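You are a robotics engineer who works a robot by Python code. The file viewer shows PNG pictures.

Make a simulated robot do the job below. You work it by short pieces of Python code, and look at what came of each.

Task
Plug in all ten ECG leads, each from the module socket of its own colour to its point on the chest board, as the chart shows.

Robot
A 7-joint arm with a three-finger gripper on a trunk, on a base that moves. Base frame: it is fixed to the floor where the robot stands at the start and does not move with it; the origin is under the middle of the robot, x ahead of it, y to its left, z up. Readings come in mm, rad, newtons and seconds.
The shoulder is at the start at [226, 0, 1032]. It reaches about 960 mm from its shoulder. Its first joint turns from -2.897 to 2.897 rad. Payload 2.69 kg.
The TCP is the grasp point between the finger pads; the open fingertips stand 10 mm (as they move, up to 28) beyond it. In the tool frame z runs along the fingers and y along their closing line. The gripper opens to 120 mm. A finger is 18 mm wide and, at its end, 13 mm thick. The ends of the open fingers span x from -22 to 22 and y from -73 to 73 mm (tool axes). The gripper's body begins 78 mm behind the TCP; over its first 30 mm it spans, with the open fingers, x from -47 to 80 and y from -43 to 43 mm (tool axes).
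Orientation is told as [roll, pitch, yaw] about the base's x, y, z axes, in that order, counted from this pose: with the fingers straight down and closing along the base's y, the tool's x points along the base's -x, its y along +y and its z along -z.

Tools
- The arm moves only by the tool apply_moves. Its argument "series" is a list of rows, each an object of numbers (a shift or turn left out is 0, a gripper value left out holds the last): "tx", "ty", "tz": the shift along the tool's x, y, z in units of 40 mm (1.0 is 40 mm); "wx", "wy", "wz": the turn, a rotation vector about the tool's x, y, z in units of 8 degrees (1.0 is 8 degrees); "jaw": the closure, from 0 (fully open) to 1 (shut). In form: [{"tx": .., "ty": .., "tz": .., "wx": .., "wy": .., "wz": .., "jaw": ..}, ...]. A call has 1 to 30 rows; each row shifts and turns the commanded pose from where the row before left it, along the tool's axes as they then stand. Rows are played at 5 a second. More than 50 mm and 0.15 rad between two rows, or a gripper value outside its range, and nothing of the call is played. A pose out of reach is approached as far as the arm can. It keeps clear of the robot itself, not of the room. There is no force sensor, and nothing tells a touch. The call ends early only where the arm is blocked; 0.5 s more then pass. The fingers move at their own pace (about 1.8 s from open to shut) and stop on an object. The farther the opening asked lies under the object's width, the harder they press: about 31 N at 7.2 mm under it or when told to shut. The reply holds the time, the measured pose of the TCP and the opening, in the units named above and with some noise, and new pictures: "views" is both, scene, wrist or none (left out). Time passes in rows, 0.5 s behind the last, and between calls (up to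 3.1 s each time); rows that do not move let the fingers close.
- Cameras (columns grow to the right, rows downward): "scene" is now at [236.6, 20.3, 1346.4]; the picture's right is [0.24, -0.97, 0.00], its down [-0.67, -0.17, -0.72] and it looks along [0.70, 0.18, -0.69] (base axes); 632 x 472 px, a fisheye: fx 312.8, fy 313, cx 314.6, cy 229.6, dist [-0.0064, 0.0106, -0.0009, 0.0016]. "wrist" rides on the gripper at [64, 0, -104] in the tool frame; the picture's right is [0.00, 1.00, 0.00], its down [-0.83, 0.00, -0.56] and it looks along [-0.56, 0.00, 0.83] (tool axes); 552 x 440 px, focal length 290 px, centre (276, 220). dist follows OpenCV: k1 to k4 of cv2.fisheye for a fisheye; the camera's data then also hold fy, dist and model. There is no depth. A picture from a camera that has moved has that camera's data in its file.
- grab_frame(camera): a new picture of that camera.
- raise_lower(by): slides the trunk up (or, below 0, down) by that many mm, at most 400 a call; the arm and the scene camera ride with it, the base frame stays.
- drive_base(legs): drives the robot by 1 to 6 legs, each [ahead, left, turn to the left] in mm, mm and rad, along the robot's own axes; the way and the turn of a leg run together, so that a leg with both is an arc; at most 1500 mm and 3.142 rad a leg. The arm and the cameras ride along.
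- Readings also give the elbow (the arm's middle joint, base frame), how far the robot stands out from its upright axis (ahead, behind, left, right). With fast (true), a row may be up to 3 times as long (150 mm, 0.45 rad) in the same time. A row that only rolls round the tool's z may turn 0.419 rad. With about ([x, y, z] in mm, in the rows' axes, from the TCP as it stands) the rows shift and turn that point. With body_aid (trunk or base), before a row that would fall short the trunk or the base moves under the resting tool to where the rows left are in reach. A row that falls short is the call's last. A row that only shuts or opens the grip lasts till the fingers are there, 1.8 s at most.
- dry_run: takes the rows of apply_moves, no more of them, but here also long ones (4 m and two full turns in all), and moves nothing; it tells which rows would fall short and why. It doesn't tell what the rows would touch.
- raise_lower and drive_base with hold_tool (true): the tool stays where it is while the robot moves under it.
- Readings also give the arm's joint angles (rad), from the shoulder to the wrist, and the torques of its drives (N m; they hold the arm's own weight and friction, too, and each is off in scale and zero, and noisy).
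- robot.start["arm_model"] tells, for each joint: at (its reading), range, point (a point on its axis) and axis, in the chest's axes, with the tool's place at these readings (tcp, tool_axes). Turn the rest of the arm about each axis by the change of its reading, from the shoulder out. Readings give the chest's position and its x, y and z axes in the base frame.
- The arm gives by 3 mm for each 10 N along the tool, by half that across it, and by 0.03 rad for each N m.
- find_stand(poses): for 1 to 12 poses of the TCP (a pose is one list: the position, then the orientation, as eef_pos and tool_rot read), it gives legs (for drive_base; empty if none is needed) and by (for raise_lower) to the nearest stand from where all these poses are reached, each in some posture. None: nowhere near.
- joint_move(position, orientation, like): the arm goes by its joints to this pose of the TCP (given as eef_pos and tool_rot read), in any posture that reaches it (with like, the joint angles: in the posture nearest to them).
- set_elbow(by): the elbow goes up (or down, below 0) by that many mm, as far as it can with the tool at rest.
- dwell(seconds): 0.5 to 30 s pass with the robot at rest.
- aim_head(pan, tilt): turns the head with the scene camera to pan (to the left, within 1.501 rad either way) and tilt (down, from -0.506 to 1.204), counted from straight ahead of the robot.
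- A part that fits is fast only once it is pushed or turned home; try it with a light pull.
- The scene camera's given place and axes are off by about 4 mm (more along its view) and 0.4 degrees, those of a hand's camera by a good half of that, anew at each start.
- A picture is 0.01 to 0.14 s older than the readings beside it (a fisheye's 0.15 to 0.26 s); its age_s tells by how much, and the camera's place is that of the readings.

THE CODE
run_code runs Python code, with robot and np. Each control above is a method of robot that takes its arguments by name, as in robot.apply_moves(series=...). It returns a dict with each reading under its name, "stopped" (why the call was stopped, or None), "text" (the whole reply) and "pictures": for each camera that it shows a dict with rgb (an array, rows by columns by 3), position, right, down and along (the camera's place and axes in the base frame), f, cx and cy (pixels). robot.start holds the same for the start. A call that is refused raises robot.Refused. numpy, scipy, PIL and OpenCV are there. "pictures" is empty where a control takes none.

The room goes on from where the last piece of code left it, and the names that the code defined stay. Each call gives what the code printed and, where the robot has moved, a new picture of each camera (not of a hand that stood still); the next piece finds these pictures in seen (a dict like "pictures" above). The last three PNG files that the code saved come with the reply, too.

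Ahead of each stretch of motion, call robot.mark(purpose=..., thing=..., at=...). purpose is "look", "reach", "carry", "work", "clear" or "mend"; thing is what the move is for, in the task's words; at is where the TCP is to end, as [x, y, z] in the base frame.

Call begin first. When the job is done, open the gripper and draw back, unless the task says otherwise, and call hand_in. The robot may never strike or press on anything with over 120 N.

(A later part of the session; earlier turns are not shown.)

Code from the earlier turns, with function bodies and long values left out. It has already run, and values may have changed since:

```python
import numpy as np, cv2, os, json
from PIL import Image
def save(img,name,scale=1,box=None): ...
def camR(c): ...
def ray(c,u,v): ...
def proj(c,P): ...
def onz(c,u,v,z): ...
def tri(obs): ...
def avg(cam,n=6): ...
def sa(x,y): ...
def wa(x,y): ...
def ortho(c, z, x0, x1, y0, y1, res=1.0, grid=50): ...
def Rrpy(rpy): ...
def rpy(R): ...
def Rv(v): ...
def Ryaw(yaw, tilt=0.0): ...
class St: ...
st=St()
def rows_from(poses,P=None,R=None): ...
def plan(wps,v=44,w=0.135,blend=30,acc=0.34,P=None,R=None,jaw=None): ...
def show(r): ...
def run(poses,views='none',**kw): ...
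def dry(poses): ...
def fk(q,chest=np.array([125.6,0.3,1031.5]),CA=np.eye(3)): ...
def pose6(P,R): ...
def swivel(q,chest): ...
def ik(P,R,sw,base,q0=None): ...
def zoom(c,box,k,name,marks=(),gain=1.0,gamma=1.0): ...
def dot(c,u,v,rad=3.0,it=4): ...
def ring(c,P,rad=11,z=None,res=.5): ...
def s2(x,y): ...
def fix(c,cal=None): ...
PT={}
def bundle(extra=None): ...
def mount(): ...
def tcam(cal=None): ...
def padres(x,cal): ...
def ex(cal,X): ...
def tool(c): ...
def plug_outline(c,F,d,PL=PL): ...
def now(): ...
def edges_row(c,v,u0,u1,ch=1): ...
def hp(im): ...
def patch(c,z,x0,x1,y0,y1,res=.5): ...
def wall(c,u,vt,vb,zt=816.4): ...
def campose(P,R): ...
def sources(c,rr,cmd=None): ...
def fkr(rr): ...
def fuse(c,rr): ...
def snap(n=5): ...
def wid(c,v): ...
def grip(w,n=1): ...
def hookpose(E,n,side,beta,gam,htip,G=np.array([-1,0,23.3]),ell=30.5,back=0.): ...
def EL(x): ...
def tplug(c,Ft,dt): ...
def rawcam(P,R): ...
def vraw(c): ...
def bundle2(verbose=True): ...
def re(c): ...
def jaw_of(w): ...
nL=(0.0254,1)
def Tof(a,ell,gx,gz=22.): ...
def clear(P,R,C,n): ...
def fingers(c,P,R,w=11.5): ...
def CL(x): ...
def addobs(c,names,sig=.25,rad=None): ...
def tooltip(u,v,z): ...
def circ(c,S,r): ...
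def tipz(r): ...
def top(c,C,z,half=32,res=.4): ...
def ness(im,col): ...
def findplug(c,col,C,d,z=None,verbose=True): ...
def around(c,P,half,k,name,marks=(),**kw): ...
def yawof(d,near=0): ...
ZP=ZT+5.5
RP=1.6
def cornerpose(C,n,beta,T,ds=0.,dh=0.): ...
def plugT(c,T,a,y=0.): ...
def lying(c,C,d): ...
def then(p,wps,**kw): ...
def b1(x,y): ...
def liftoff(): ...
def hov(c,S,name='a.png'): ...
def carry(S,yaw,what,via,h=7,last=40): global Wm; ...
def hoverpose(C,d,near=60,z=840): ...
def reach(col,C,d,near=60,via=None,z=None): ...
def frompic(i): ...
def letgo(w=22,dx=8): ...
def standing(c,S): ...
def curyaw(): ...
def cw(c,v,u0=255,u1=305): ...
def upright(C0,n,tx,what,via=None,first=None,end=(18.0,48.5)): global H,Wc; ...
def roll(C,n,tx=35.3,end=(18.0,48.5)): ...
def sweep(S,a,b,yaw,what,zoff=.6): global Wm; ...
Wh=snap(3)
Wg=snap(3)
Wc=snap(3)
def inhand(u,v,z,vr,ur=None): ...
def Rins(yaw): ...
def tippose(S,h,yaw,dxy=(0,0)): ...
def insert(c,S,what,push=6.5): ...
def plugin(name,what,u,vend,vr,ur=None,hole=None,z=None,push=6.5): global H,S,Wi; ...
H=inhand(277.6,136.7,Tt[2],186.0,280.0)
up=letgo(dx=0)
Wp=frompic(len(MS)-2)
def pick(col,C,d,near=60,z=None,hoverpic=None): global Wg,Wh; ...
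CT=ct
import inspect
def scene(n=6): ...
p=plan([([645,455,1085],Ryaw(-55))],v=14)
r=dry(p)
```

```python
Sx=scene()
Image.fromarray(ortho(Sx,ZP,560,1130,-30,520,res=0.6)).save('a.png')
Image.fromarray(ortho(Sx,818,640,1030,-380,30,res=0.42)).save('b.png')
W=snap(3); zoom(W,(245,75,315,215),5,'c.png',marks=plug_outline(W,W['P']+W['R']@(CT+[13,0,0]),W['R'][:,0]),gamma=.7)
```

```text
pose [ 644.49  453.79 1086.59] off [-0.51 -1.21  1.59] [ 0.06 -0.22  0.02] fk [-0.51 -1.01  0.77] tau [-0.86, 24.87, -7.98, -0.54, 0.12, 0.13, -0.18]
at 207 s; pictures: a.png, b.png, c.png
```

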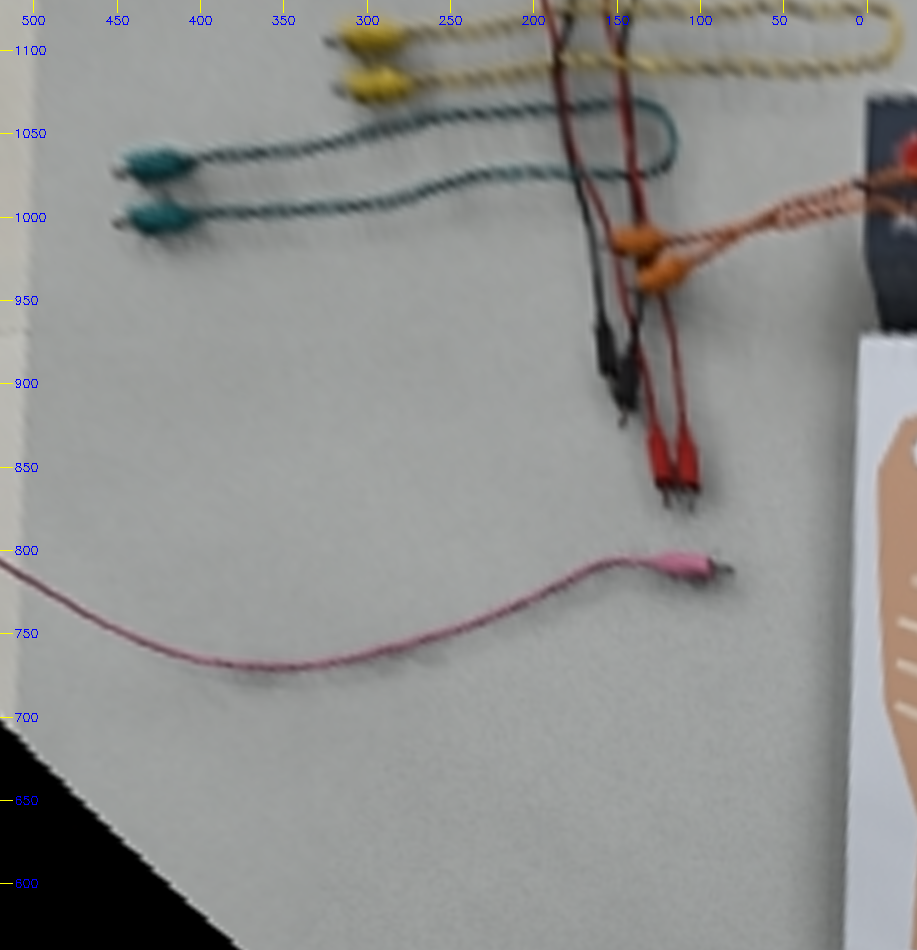

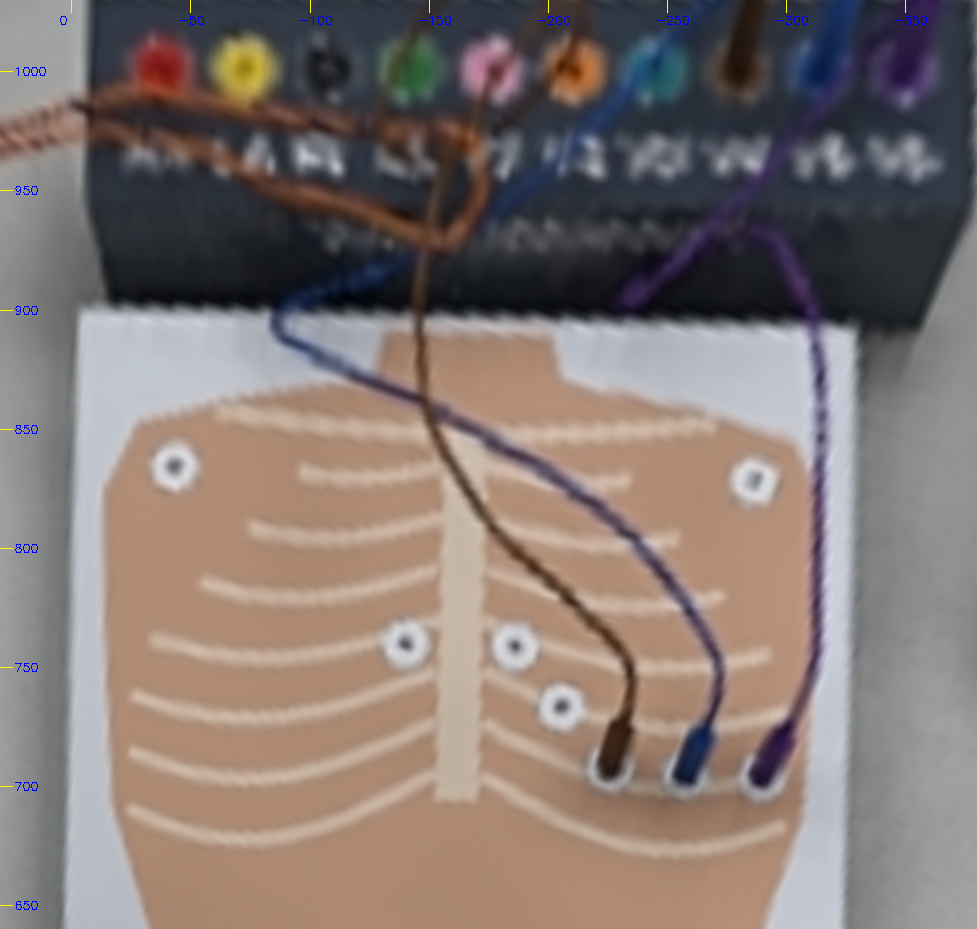

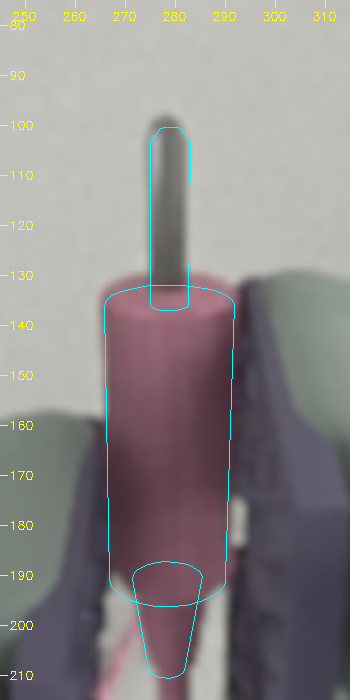

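```python
def ok(p):
    t=robot.dry_run(series=rows_from([p[i] for i in np.unique(np.linspace(0,len(p)-1,min(30,len(p))).round().astype(int))]))['text']
    if 'every row' not in t: print(t); return False
    return True
def upright(C0,n,tx,what,via=None,first=None,end=(18.0,48.5),**kw):
    global Wc,H,Wp
    pre,CP=roll(C0,n,tx,end); n3=np.r_[n,0]/np.linalg.norm(n); yw=np.degrees(np.arctan2(n[1],n[0]))
    p=plan((first or [(st.P+[0,0,26],None)])+(via or [])+[(pre[0]+12*n3+[0,0,20],Ryaw(yw,20)),pre],blend=12,**kw)
    if not ok(then(p,CP,v=6,w=0.11,blend=0)): return None
    robot.mark(purpose='work',thing=what,at=[float(v) for v in CP[-1][0]])
    r=run(p)
    if r['stopped']: return None
    Wp=snap(2); off=(Wp['P']-st.P-[0,0,.6])*.8; print('corr',off)
    r=run(plan([(P_-off,R_) for P_,R_ in CP],v=6,w=0.11,blend=0)); Wc=snap(3); Tm=(C0+n3*RP+[0,0,RP]-Wc['P'])@Wc['R']; print('corner in tool',Tm)
    H=dict(T=np.array([Tm[0]-.8,-.3,Tm[2]+.5]),a=20.)
    Image.fromarray(np.concatenate([zoom(Wc,(250,105,310,210),6,None,gamma=0.6,marks=plugT(Wc,H['T'][[0,2]],20)),zoom(Wc,(250,105,310,210),6,None,gamma=0.6)],1)).save('a.png')
    return Tm if (r['grip_width']>10.5 and not r['stopped']) else print('LOST?')
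print(CL(740),nL)
Tm=upright(CL(740),nL,35.0,'pink lead',first=[([700,190,930],Ryaw(40,8))])
```

```text
[740.     0.19 781.4 ] (0.0254, 1)
t 211.3 eef [741.4  28.9 823.2] err [0.69 0.86 1.71] roterr(deg) [ 0.26 -0.37  0.21] w 11.6 q [-1.26  1.87  1.69  2.36 -1.48 -1.66 -2.64] elb [540.7, 213.0, 1133.0] 
pose [741.43  28.92 822.26] off [0.72 0.88 0.76] [ 0.26 -0.37  0.08] fk [1.68 0.74 0.07] tau [-0.98, 15.07, -8.97, -1.2, 0.3, -0.63, -0.07]
corr [0.58 0.7  0.13]
t 213.8 eef [741.3  37.1 822.1] err [0.97 1.8  2.92] roterr(deg) [ 0.18 -0.48  0.12] w 12.4 q [-1.65  1.51  1.52  2.12 -1.9  -1.47 -2.01] elb [404.8, 257.8, 1009.4] 
pose [740.98  36.06 820.39] off [0.64 0.76 1.21] [ 0.16 -0.4   0.03] fk [1.19 0.32 0.43] tau [0.55, 14.75, -9.93, 0.95, -1.04, 0.41, -0.13]
corner in tool [17.08  0.34 47.77]
at 214 s; pictures: scene, wrist, a.png
```

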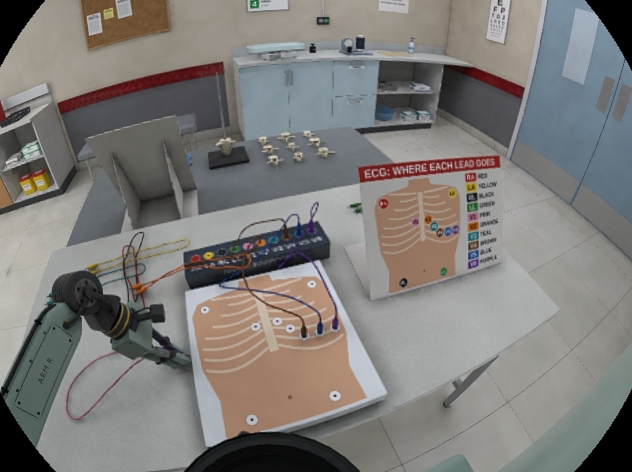

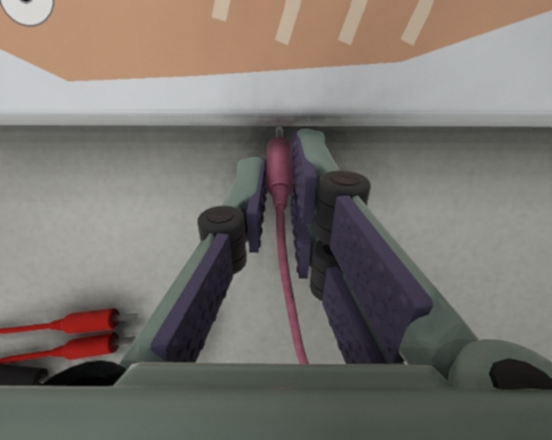

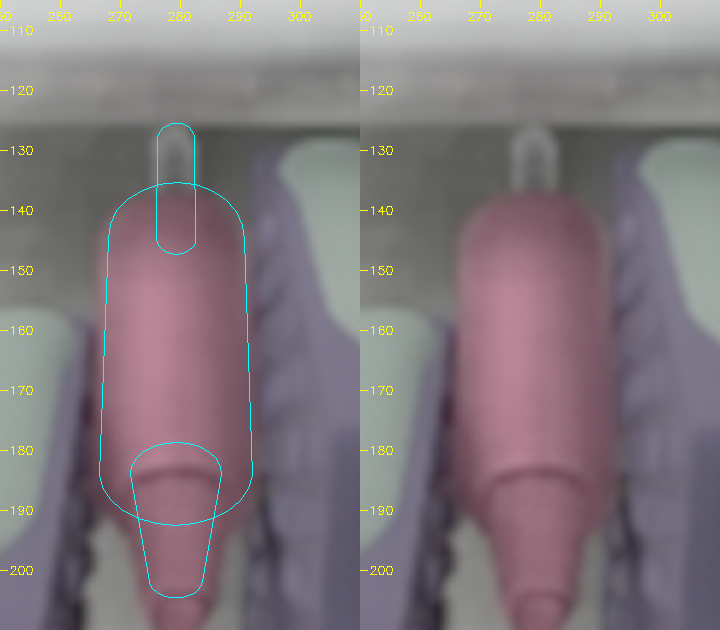

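```python
H=inhand(278.8,126+3.1,H['T'][2]-.5,183.3); print(H)
Wm=carry(PT['V1'],62,'pink lead',[([745,25,872],Ryaw(85,0))],last=25)
```

```text
{'T': array([16.29, -0.25, 47.77]), 'a': np.float64(24.200000000000003), 'fy': 0.0}
t 217.0 eef [ 757.6 -146.9  877.4] err [-0.85 -1.55  2.03] roterr(deg) [-0.22 -0.    0.12] w 12.4 q [-0.83  1.95  1.53  2.34 -1.65 -1.69 -2.58] elb [649.9, 119.6, 1166.6] 
pose [ 758.26 -146.08  877.52] off [-0.19 -0.74  2.15] [-0.18  0.06  0.08] fk [-0.36 -0.66  2.02] tau [-0.96, 13.45, -8.57, -2.23, 0.22, -0.49, -0.04]
socket px [279.19 116.72]
at 217 s; pictures: scene, wrist, a.png
```

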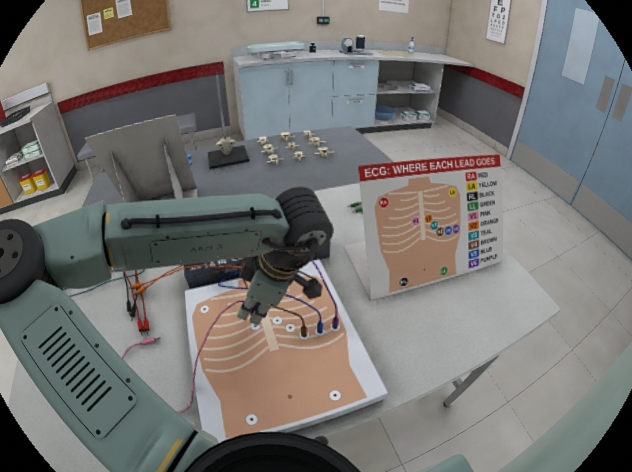

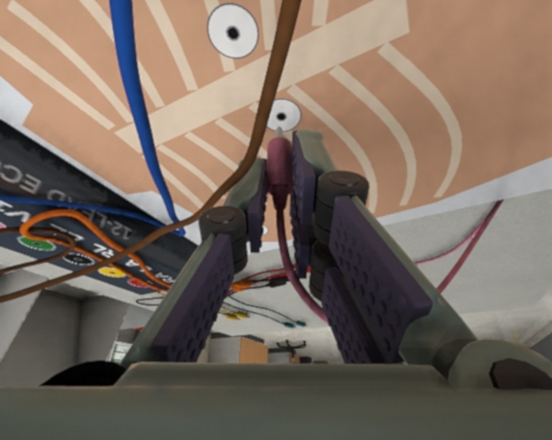

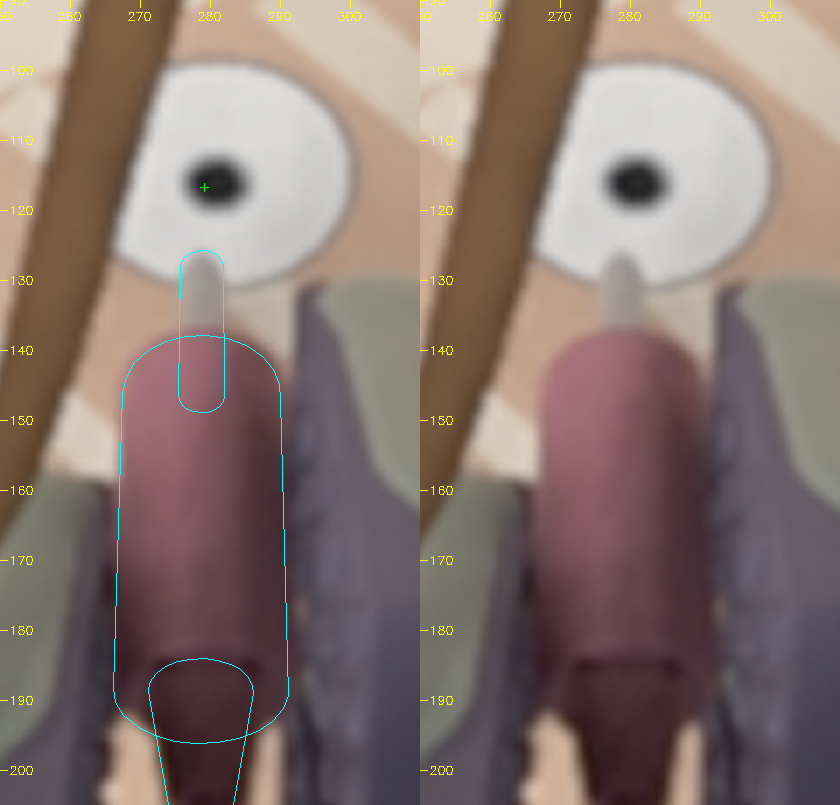

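```python
Wi=plugin('V1','pink lead',278.8,126.0,184.0,ur=279.4,z=47.2)
```

```text
{'T': array([16.46, -0.25, 47.2 ]), 'a': np.float64(24.6), 'fy': np.float64(-0.008618038745857062)}
hole [280.88 116.22]
S [ 759.95 -141.16  816.52] [-0.94  0.14  0.  ]
tip err [ 0.51 -1.36 11.19]
t 218.4 eef [ 759.1 -144.7  862.2] err [ 0.94 -0.21  3.55] roterr(deg) [0.05 0.01 0.  ] w 12.4 q [-0.81  1.93  1.58  2.34 -1.61 -1.68 -2.6 ] elb [655.6, 112.9, 1158.3] 
  first push: tip [ 0.78  0.34 -4.74]
t 219.5 eef [ 758.7 -144.8  852.9] err [ 0.54 -0.31  7.65] roterr(deg) [-0.13 -0.32  0.07] w 12.4 q [-0.8   1.93  1.61  2.35 -1.59 -1.67 -2.62] elb [660.1, 116.4, 1157.1] 
  pressed: tip [  1.93   0.08 -13.79] force ~ 16.8
t 220.3 eef [ 758.9 -144.7  853. ] err [ 0.74 -0.21  1.46] roterr(deg) [-0.08 -0.1   0.05] w 12.4 q [-0.81  1.93  1.61  2.35 -1.59 -1.67 -2.61] elb [659.3, 114.9, 1157.2] 
  pulled: tip [  0.54   0.43 -13.09]
pose [ 758.16 -144.47  852.85] off [0.   0.02 1.31] [-0.16 -0.08  0.04] fk [ 0.02 -0.22  1.54] tau [-1.51, 14.1, -7.92, -2.26, 0.58, -1.23, -0.09]
at 220 s; pictures: scene, wrist, a.png
```

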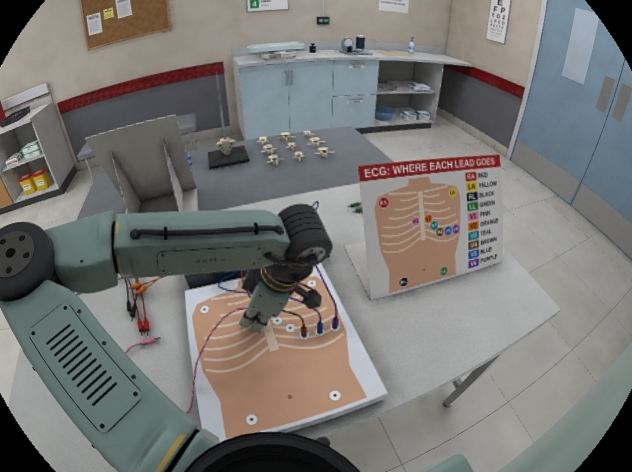

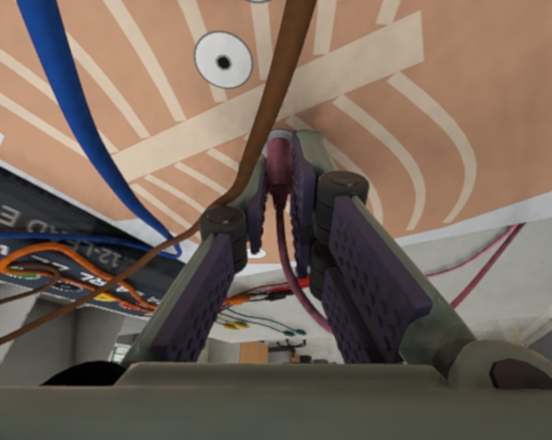

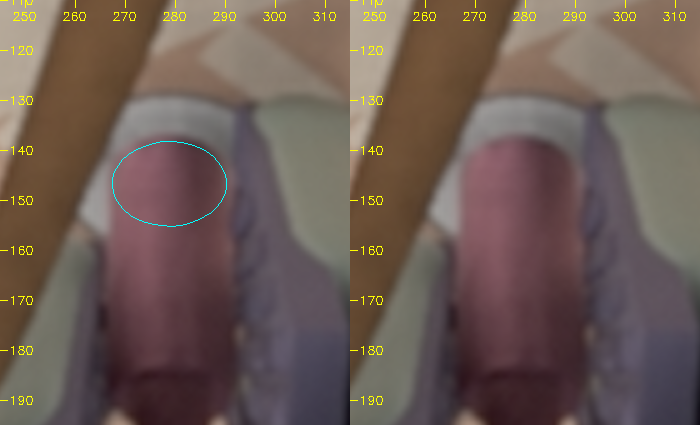

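```python
Sx=scene(4); C,d=findplug(Sx,'pink',np.array([792,103,0.]),np.array([-.1,-1,0]))
around(Sx,C,25,12,'c.png',marks=lying(Sx,C,d))
robot.mark(purpose='clear',thing='pink lead',at=[float(v) for v in st.P+st.R@np.array([8,0,-65.])])
up=letgo()
ct=reach('pink',C,d,near=80,via=[(up,st.R),([775,-20,945],Ryaw(75,8))])
```

```text
code45:28: RuntimeWarning: divide by zero encountered in divide
  m,s_,t_,w=model(p1); W=(np.abs(t_)<5.5*w+3)&(s_<18)&(s_>-26); hi=np.percentile(N[m>.9],30); Nn=np.clip((N/hi-.15)/.7,0,1)
code45:28: RuntimeWarning: invalid value encountered in divide
  m,s_,t_,w=model(p1); W=(np.abs(t_)<5.5*w+3)&(s_<18)&(s_>-26); hi=np.percentile(N[m>.9],30); Nn=np.clip((N/hi-.15)/.7,0,1)
Traceback (most recent call last):
  File "code104", line 2, in <module>
    Sx=scene(4); C,d=findplug(Sx,'pink',np.array([792,103,0.]),np.array([-.1,-1,0]))
                     ~~~~~~~~^^^^^^^^^^^^^^^^^^^^^^^^^^^^^^^^^^^^^^^^^^^^^^^^^^^^^^^
  File "code45", line 29, in findplug
    o=least_squares(lambda q:(model(q)[0]-Nn)[W],p1,x_scale=[1,1,.05],loss='soft_l1',f_scale=.3); p1=o.x
ValueError: Residuals are not finite in the initial point.
at 220 s; pictures: none, as the robot has not moved
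```

```python
Image.fromarray(ortho(Sx,ZP,680,1030,-30,300,res=0.4)).save('a.png')
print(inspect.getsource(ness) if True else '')
```

```text
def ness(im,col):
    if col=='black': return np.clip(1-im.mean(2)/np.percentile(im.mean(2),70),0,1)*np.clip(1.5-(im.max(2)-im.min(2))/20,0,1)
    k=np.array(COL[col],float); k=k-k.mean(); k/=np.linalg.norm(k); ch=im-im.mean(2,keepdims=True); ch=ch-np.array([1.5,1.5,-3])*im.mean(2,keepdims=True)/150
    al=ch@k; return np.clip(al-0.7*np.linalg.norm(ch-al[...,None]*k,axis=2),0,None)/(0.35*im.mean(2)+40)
at 220 s; pictures: a.png
```

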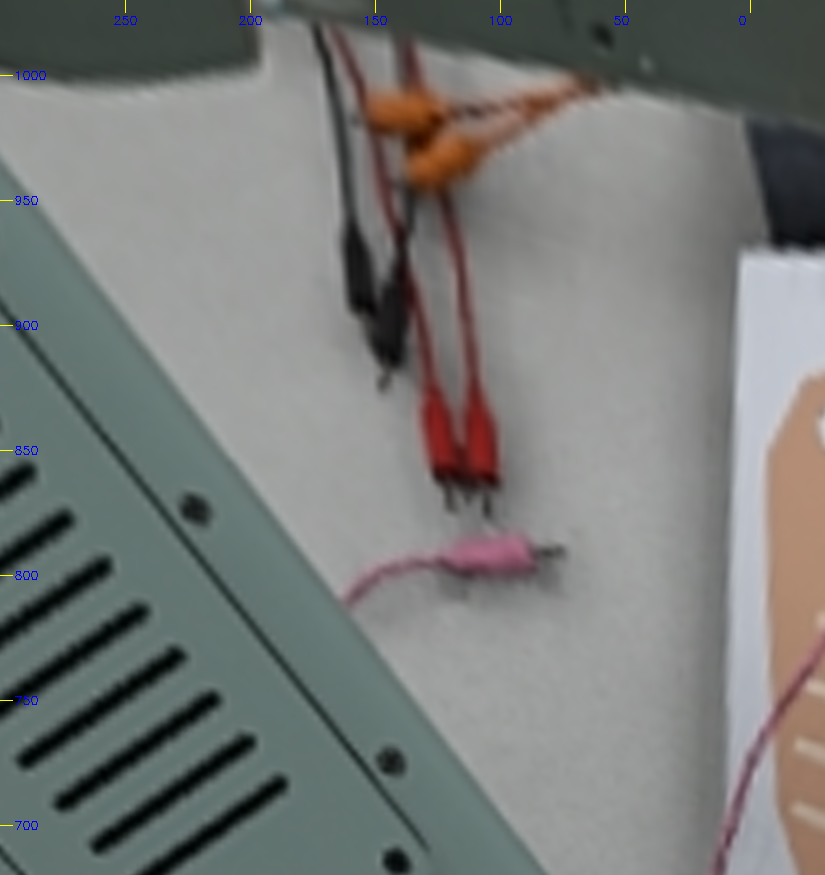

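```python
C,d=findplug(Sx,'pink',np.array([809,100,0.]),np.array([.05,-1,0]))
def hover(col,C,d,near=60,via=None,z=None,w=17):
    global Wh
    Ph,Rh=hoverpose(C,d,near,(z or ZP)+53); p=plan((via or [])+[(Ph+[0,0,30],Rh,jaw_of(w)),(Ph,Rh)])
    if not ok(p): return None
    robot.mark(purpose='reach',thing=col+' lead',at=[float(Ph[0]),float(Ph[1]),float((z or ZP)+22)])
    run(p); Wh=snap(3)
    Image.fromarray(ortho(Wh,z or ZP,C[0]-50,C[0]+50,C[1]-50,C[1]+50,res=.125,grid=10)).save('a.png')
    return Wh
robot.mark(purpose='clear',thing='pink lead',at=[float(v) for v in st.P+st.R@np.array([8,0,-65.])])
up=letgo()
Wh=hover('pink',C,d,near=80,via=[(up,st.R),([785,-20,945],Ryaw(78,8))])
```

```text
pink centre [807.86 101.88] dir -85.5 rms 0.18
t 221.3 eef [ 758.7 -145.6  850.9] err [ 0.54 -1.11  0.66] roterr(deg) [ 0.23 -0.27  0.05] w 21.0 q [-0.8   1.93  1.62  2.35 -1.59 -1.67 -2.62] elb [661.1, 112.8, 1157.2] 
t 224.0 eef [806.7 110.  840.5] err [-0.55  0.34  0.6 ] roterr(deg) [ 0.01 -0.17 -0.02] w 17.4 q [-1.46  1.63  1.5   1.95 -1.65 -1.61 -2.15] elb [476.1, 249.8, 1058.4] 
pose [806.53 109.96 841.18] off [-0.71  0.31  1.28] [-0.03 -0.19  0.  ] fk [-0.42  0.35  1.03] tau [-0.51, 17.16, -10.67, -0.65, 0.07, 0.14, -0.2]
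at 224 s; pictures: scene, wrist, a.png
```

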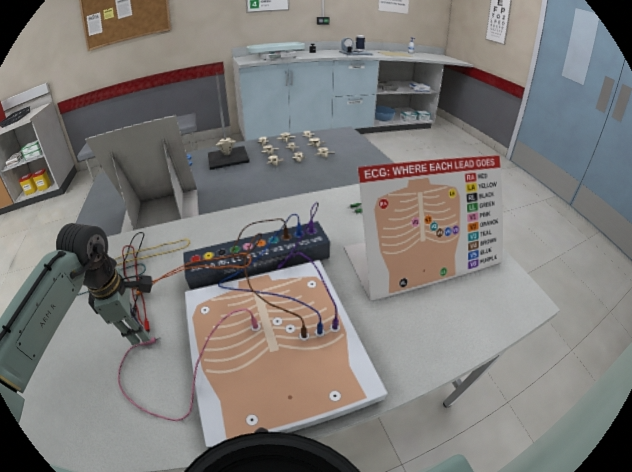

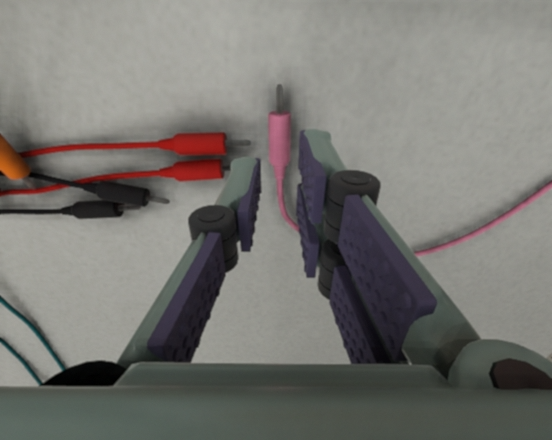

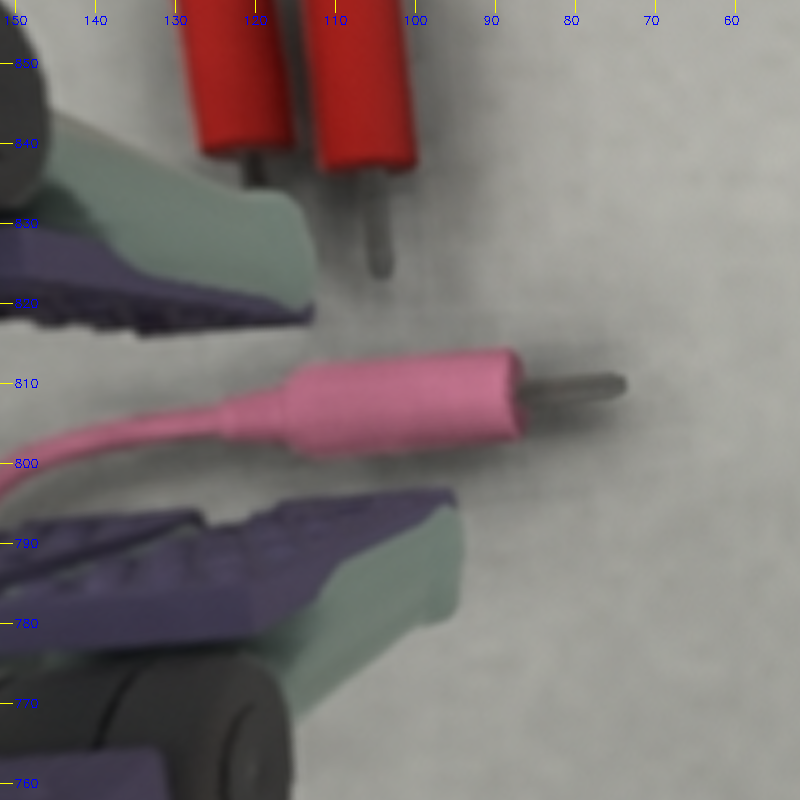

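```python
def pick(col,C,d,near=60,z=None,hoverpic=None,shift=None,hs=7.3):
    global Wh,Wg
    z=z or ZP; Wh=hoverpic or snap(3); C2,d2=findplug(Wh,col,C,d,z)
    if np.linalg.norm(C2-C)>6.5 or d2@d<.97:
        print('FAR FROM GUESS'); zoom(Wh,(200,40,360,240),4,'a.png',marks=lying(Wh,C2,d2)); return None
    C,d=C2+(1.2 if col in('purple','blue') else .8)*d2,d2; off=Wh['P']-st.P; off[:2]*=.6
    Pg=np.r_[(C-9.3*d)[:2],z+21.4]-off; Rg=Ryaw(yawof(d,near))
    if shift is None: p=plan([(Pg+[0,0,10],Rg,None),(Pg,Rg,None)],v=20,blend=0)
    else:
        sh=np.r_[shift,0.]; p=plan([(Pg+[0,0,hs+3],Rg,None),(Pg+[0,0,hs],Rg,None)],v=20,blend=0)
        p=then(p,[(Pg+sh+[0,0,hs-.5],None),(Pg+sh,None)],v=5,blend=0,acc=.6); Pg=Pg+sh; C=C+sh
    r=run(p+[(Pg,Rg,st.jaw),(Pg,Rg,jaw_of(8.3))]); Wg=snap(3)
    ct=(C-Wg['P'])@Wg['R']; print('plug in tool',ct)
    Image.fromarray(np.concatenate([zoom(Wh,(245,75,315,215),5,None,marks=lying(Wh,C,d)),zoom(Wg,(245,75,315,215),5,None,marks=lying(Wg,C,d),gamma=.7)],1)).save('b.png')
    return ct if 10.5<r['grip_width']<13.2 else print('GRIP?')
ct=pick('pink',np.array([807.6,100.5,ZP]),d,near=80,hoverpic=Wh,shift=(-8,-.6))
```

```text
pink centre [807.56 101.49] dir -84.6 rms 0.1
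t 226.2 eef [799.5 108.7 809.7] err [ 0.31 -0.47  2.68] roterr(deg) [ 0.02 -0.17 -0.07] w 11.8 q [-1.48  1.58  1.55  1.98 -1.59 -1.58 -2.17] elb [464.4, 252.8, 1039.5] 
pose [799.42 109.77 808.78] off [0.23 0.6  1.76] [-0.01 -0.2  -0.02] fk [0.68 1.36 1.45] tau [0.02, 18.08, -10.78, -0.15, -0.02, 0.04, -0.1]
plug in tool [ 9.64  0.77 21.88]
at 226 s; pictures: scene, wrist, b.png
```

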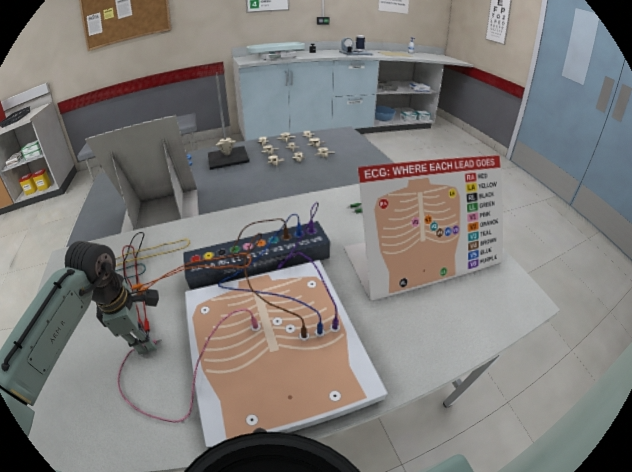

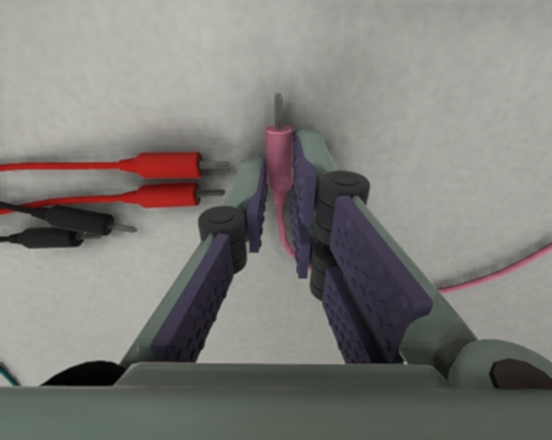

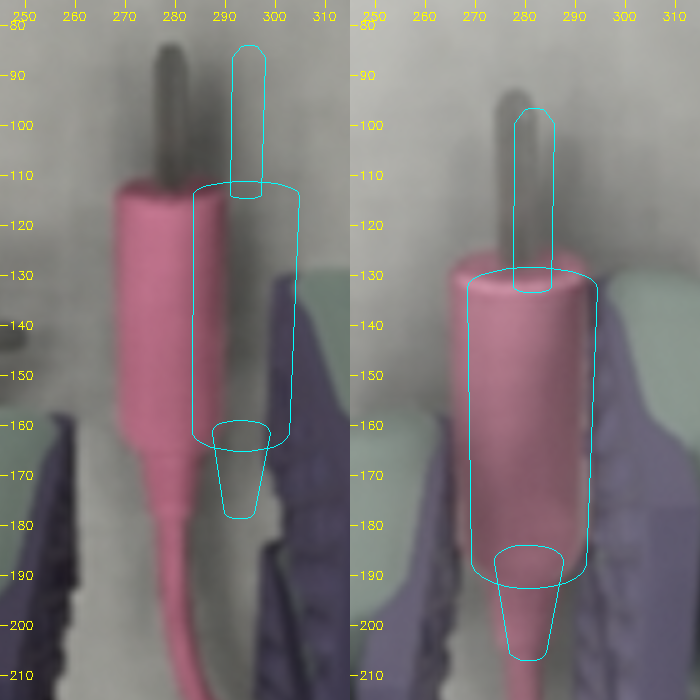

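```python
Tm=upright(CL(797),nL,36.3,'pink lead',first=[(st.P+[0,-8,22],None)])
```

```text
t 228.0 eef [797.6  28.5 824.2] err [-0.14  0.73  2.16] roterr(deg) [-0.08 -0.1   0.27] w 11.8 q [-1.17  1.79  1.66  2.17 -1.46 -1.74 -2.54] elb [571.9, 204.6, 1101.2] 
pose [797.32  29.19 824.39] off [-0.41  1.42  2.35] [-0.12 -0.14  0.14] fk [-0.09  1.62  2.19] tau [0.07, 16.6, -10.06, -0.85, 0.32, -0.66, -0.14]
corr [-0.33  1.14  1.4 ]
t 230.9 eef [798.9  34.9 820.8] err [0.66 1.48 2.89] roterr(deg) [ 0.19 -0.11 -0.09] w 11.8 q [-1.49  1.43  1.46  1.95 -1.84 -1.55 -2.02] elb [468.9, 251.1, 985.4] 
pose [799.35  34.12 821.09] off [1.11 0.7  3.18] [ 0.15 -0.16 -0.11] fk [ 2.09 -0.14  3.72] tau [1.04, 16.87, -10.56, 1.24, -1.06, 0.47, -0.12]
corner in tool [16.38  1.49 48.23]
at 231 s; pictures: scene, wrist, a.png
```

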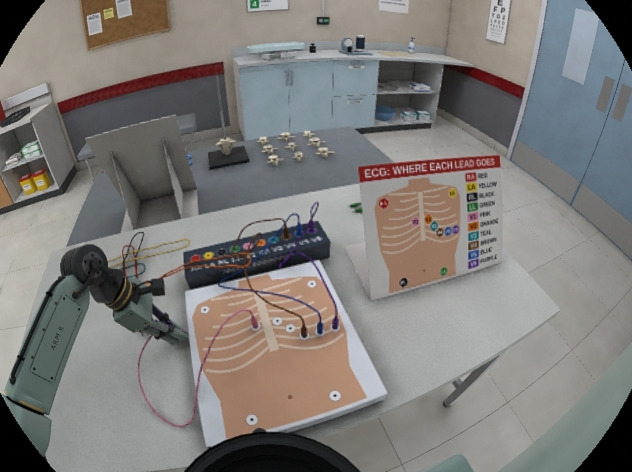

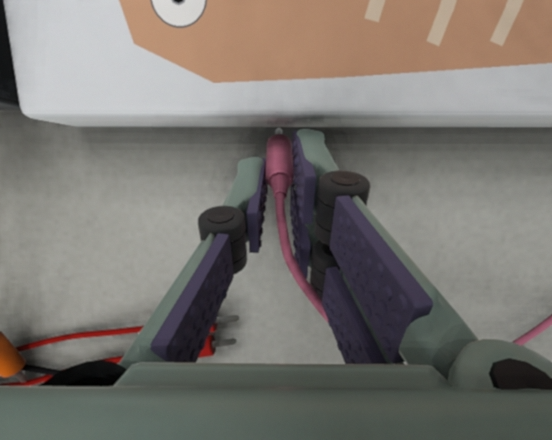

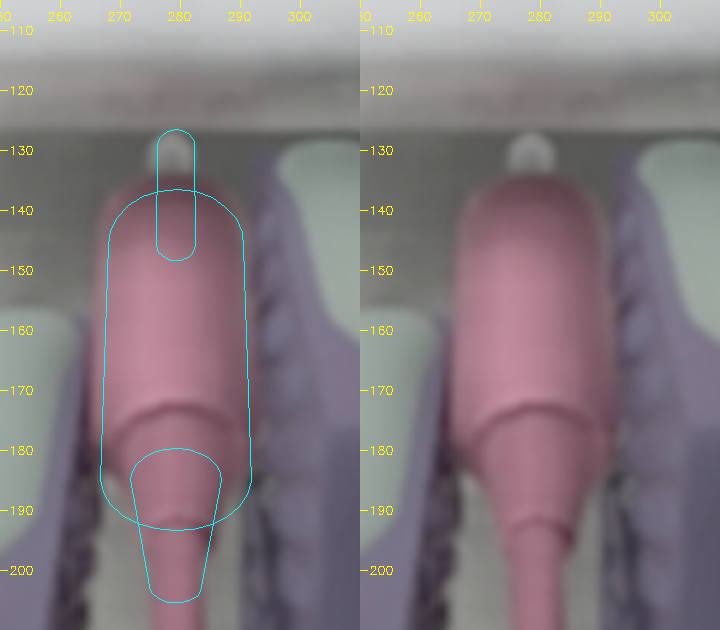

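```python
H=inhand(278.4,127.2+3.1,47.7,172.6); print(H)
Sx=scene(8); around(Sx,PT['pink'],45,11,'a.png',marks=[proj(Sx,PT['pink'])],gamma=.7)
zoom(Wi,(0,200,200,360),5,'b.png',gamma=.6,marks=[proj(Wi,PT['pink']),proj(Wi,PT['green']),proj(Wi,PT['orange'])])
zoom(Wm,(0,170,200,330),5,'c.png',gamma=.6,marks=[proj(Wm,PT['pink']),proj(Wm,PT['green']),proj(Wm,PT['orange'])])
```

```text
{'T': array([15.7 , -0.45, 47.7 ]), 'a': np.float64(14.600000000000001), 'fy': 0.0}
at 231 s; pictures: a.png, b.png, c.png
```

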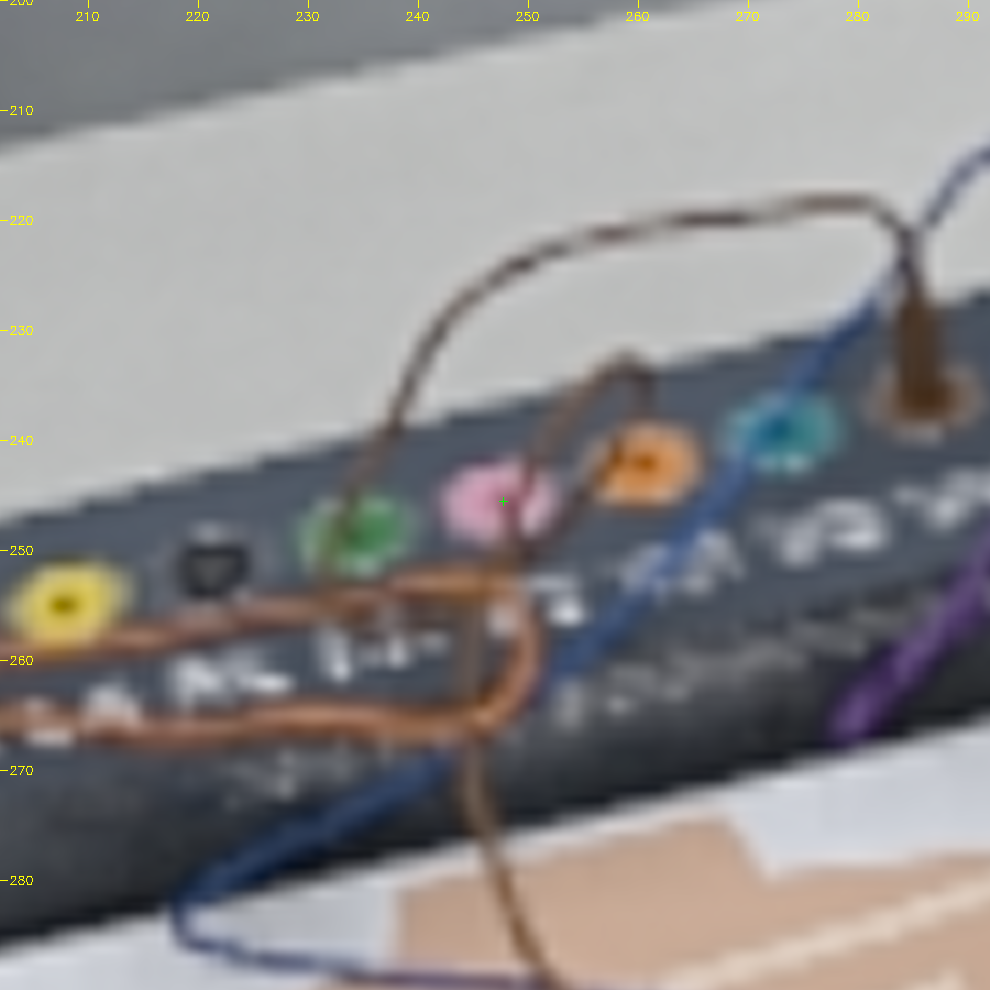

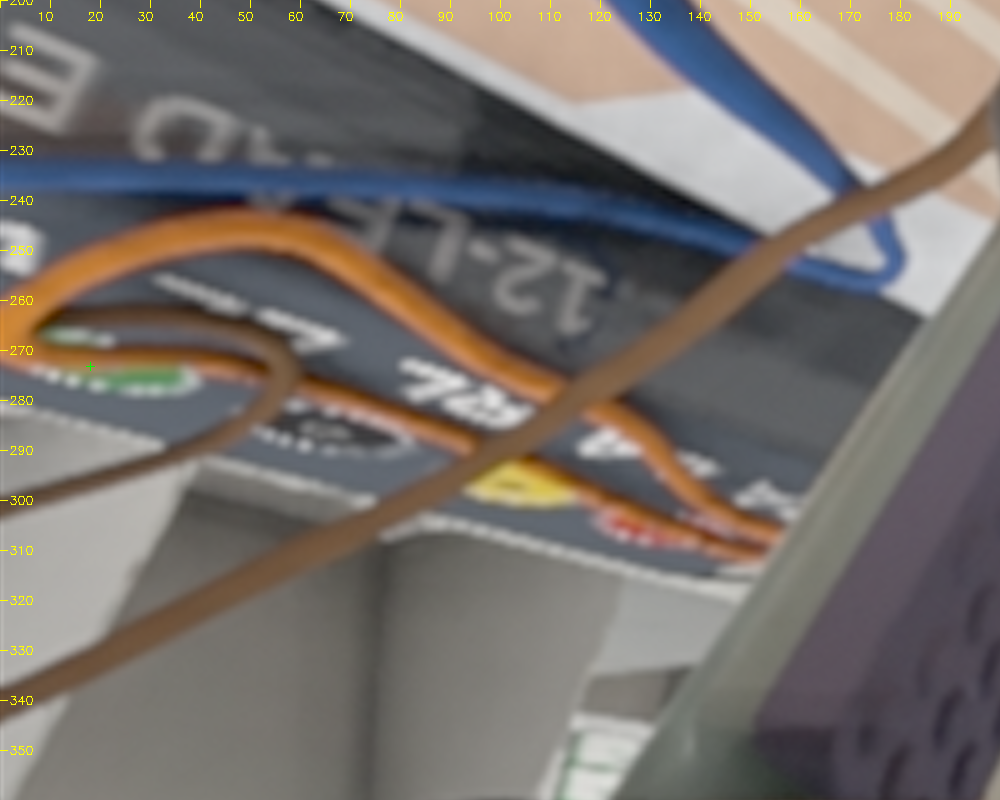

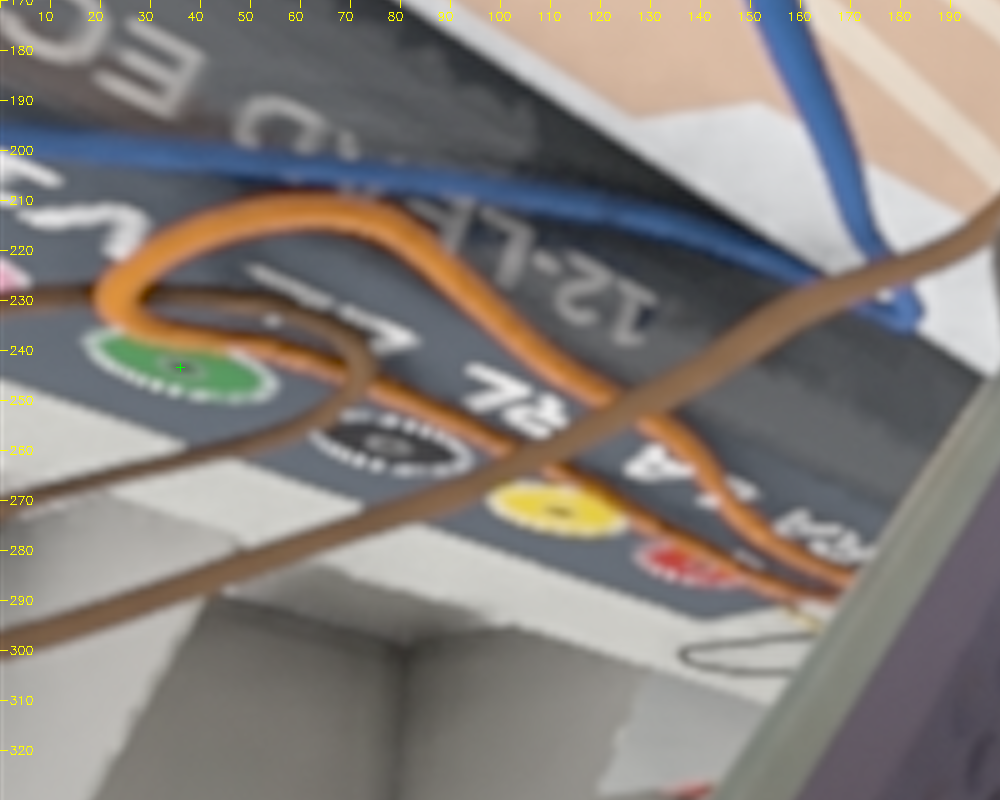

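```python
Wm=carry(PT['pink'],88,'pink lead',[([810,25,900],Ryaw(88,-5)),([985,-150,965],Ryaw(88,14))],last=35)
```

```text
t 234.4 eef [ 974.1 -172.   902.2] err [1.19 0.06 1.27] roterr(deg) [0.36 0.04 0.02] w 11.8 q [-0.49  1.83  1.62  1.4  -1.66 -1.77 -2.42] elb [722.4, 30.5, 1123.3] 
pose [ 974.48 -171.54  903.62] off [1.58 0.52 2.69] [0.35 0.   0.01] fk [ 2.19 -0.48  3.37] tau [-1.05, 22.53, -10.32, -1.82, 0.19, -0.31, -0.05]
socket px [281.34 117.25]
at 235 s; pictures: scene, wrist, a.png
```

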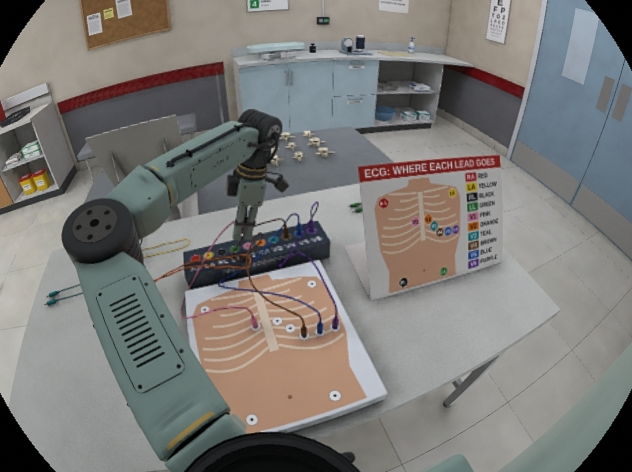

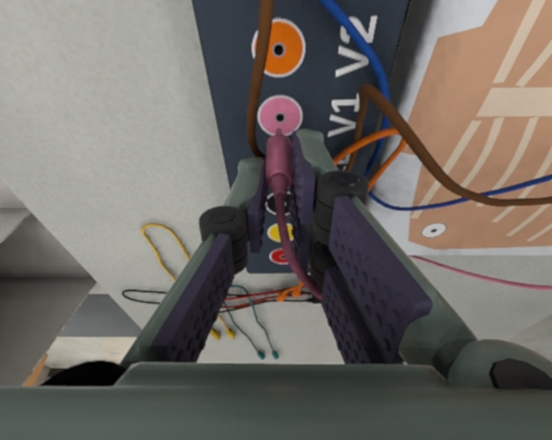

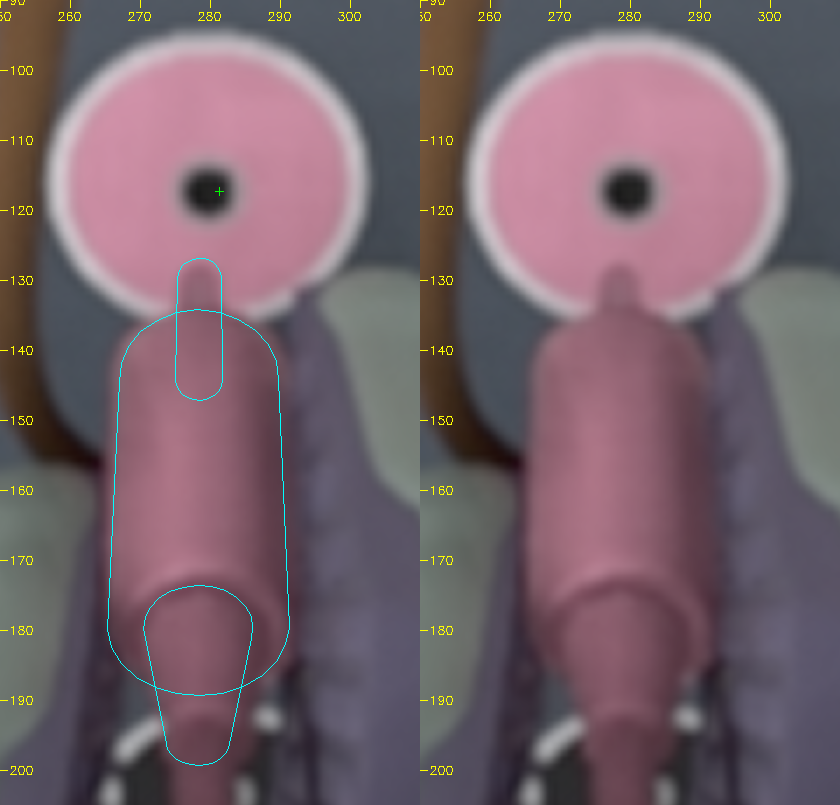

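```python
Wi=plugin('pink','pink lead',278.5,127.4,173.0,ur=278.8,z=47.3)
```

```text
{'T': array([15.72, -0.4 , 47.3 ]), 'a': np.float64(14.700000000000001), 'fy': np.float64(-0.004316977455551277)}
hole [279.67 117.44]
S [ 974.14 -175.16  842.22] [0.9  0.08 0.  ]
tip err [ 0.63  0.63 11.65]
t 236.1 eef [ 971.7 -172.   887.2] err [-0.79  0.78  3.41] roterr(deg) [ 0.25 -0.2   0.02] w 11.8 q [-0.5   1.8   1.63  1.41 -1.64 -1.75 -2.44] elb [727.1, 31.3, 1114.3] 
  first push: tip [-0.36  0.9  -5.34]
t 237.1 eef [ 971.8 -172.   878.4] err [-0.69  0.78  8.01] roterr(deg) [ 0.3  -0.42  0.02] w 11.8 q [-0.5   1.79  1.64  1.42 -1.63 -1.74 -2.44] elb [726.3, 32.4, 1110.6] 
  pressed: tip [ -1.46   1.45 -13.9 ] force ~ 16.5
t 237.7 eef [ 971.9 -172.   878.4] err [-0.59  0.78  1.82] roterr(deg) [ 0.42 -0.26  0.01] w 11.8 q [-0.5   1.79  1.63  1.42 -1.63 -1.74 -2.44] elb [726.3, 32.4, 1110.6] 
  pulled: tip [ -0.31   2.76 -12.3 ]
pose [ 972.66 -170.72  879.48] off [0.17 2.06 2.89] [ 0.29 -0.29  0.05] fk [1.61 2.33 3.78] tau [0.2, 21.24, -9.91, -1.47, -0.02, -0.15, -0.09]
at 238 s; pictures: scene, wrist, a.png
```

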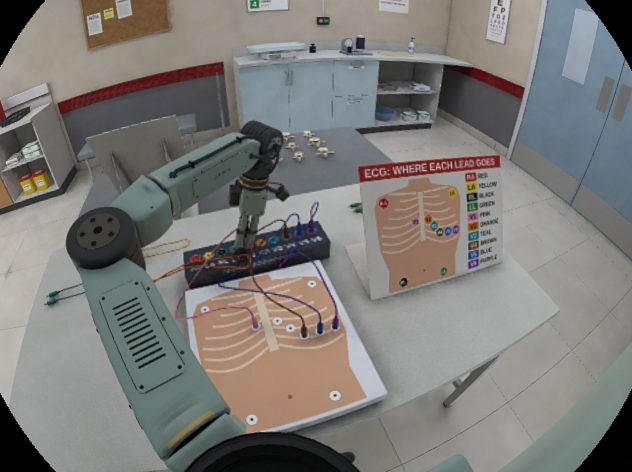

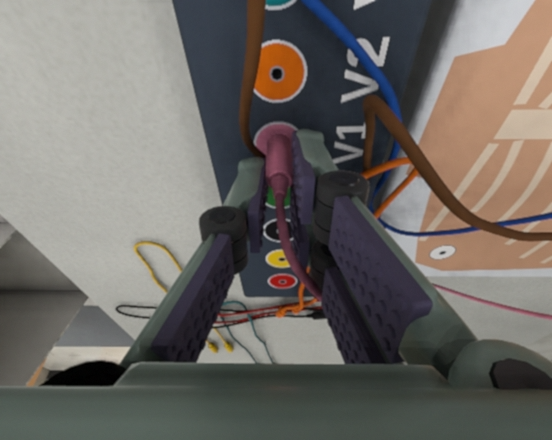

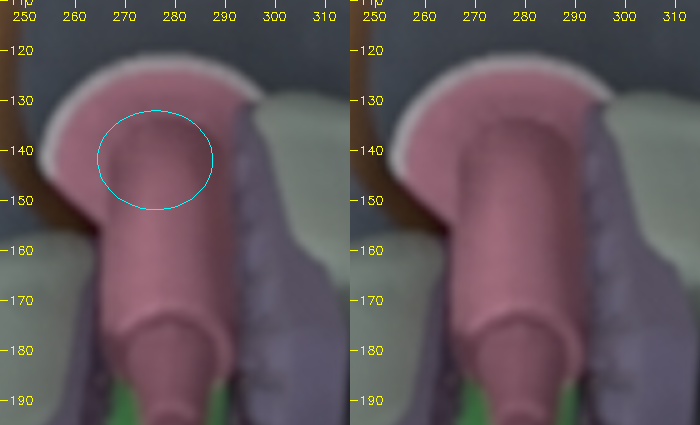

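```python
r=run([(st.P+[0,0,1.4],st.R,1.0)]); w=snap(3)
Image.fromarray(np.concatenate([zoom(Wi,(245,110,315,195),5,None,gamma=.7),zoom(w,(245,110,315,195),5,None,gamma=.7)],1)).save('a.png')
Sx=scene(6)
Image.fromarray(ortho(w,ZP+3,880,1080,40,240,res=.25,grid=10)).save('b.png')
```

```text
t 238.2 eef [ 972.1 -172.   878.4] err [-0.39  0.78  0.42] roterr(deg) [ 0.25 -0.03 -0.05] w 11.8 q [-0.49  1.79  1.63  1.41 -1.63 -1.75 -2.44] elb [726.3, 32.4, 1110.6] 
pose [ 972.97 -171.12  879.56] off [0.48 1.66 1.58] [ 0.24 -0.01 -0.02] fk [1.5  1.81 1.89] tau [0.58, 23.94, -11.29, -2.11, 0.48, 0.04, -0.11]
at 238 s; pictures: scene, wrist, a.png, b.png
```

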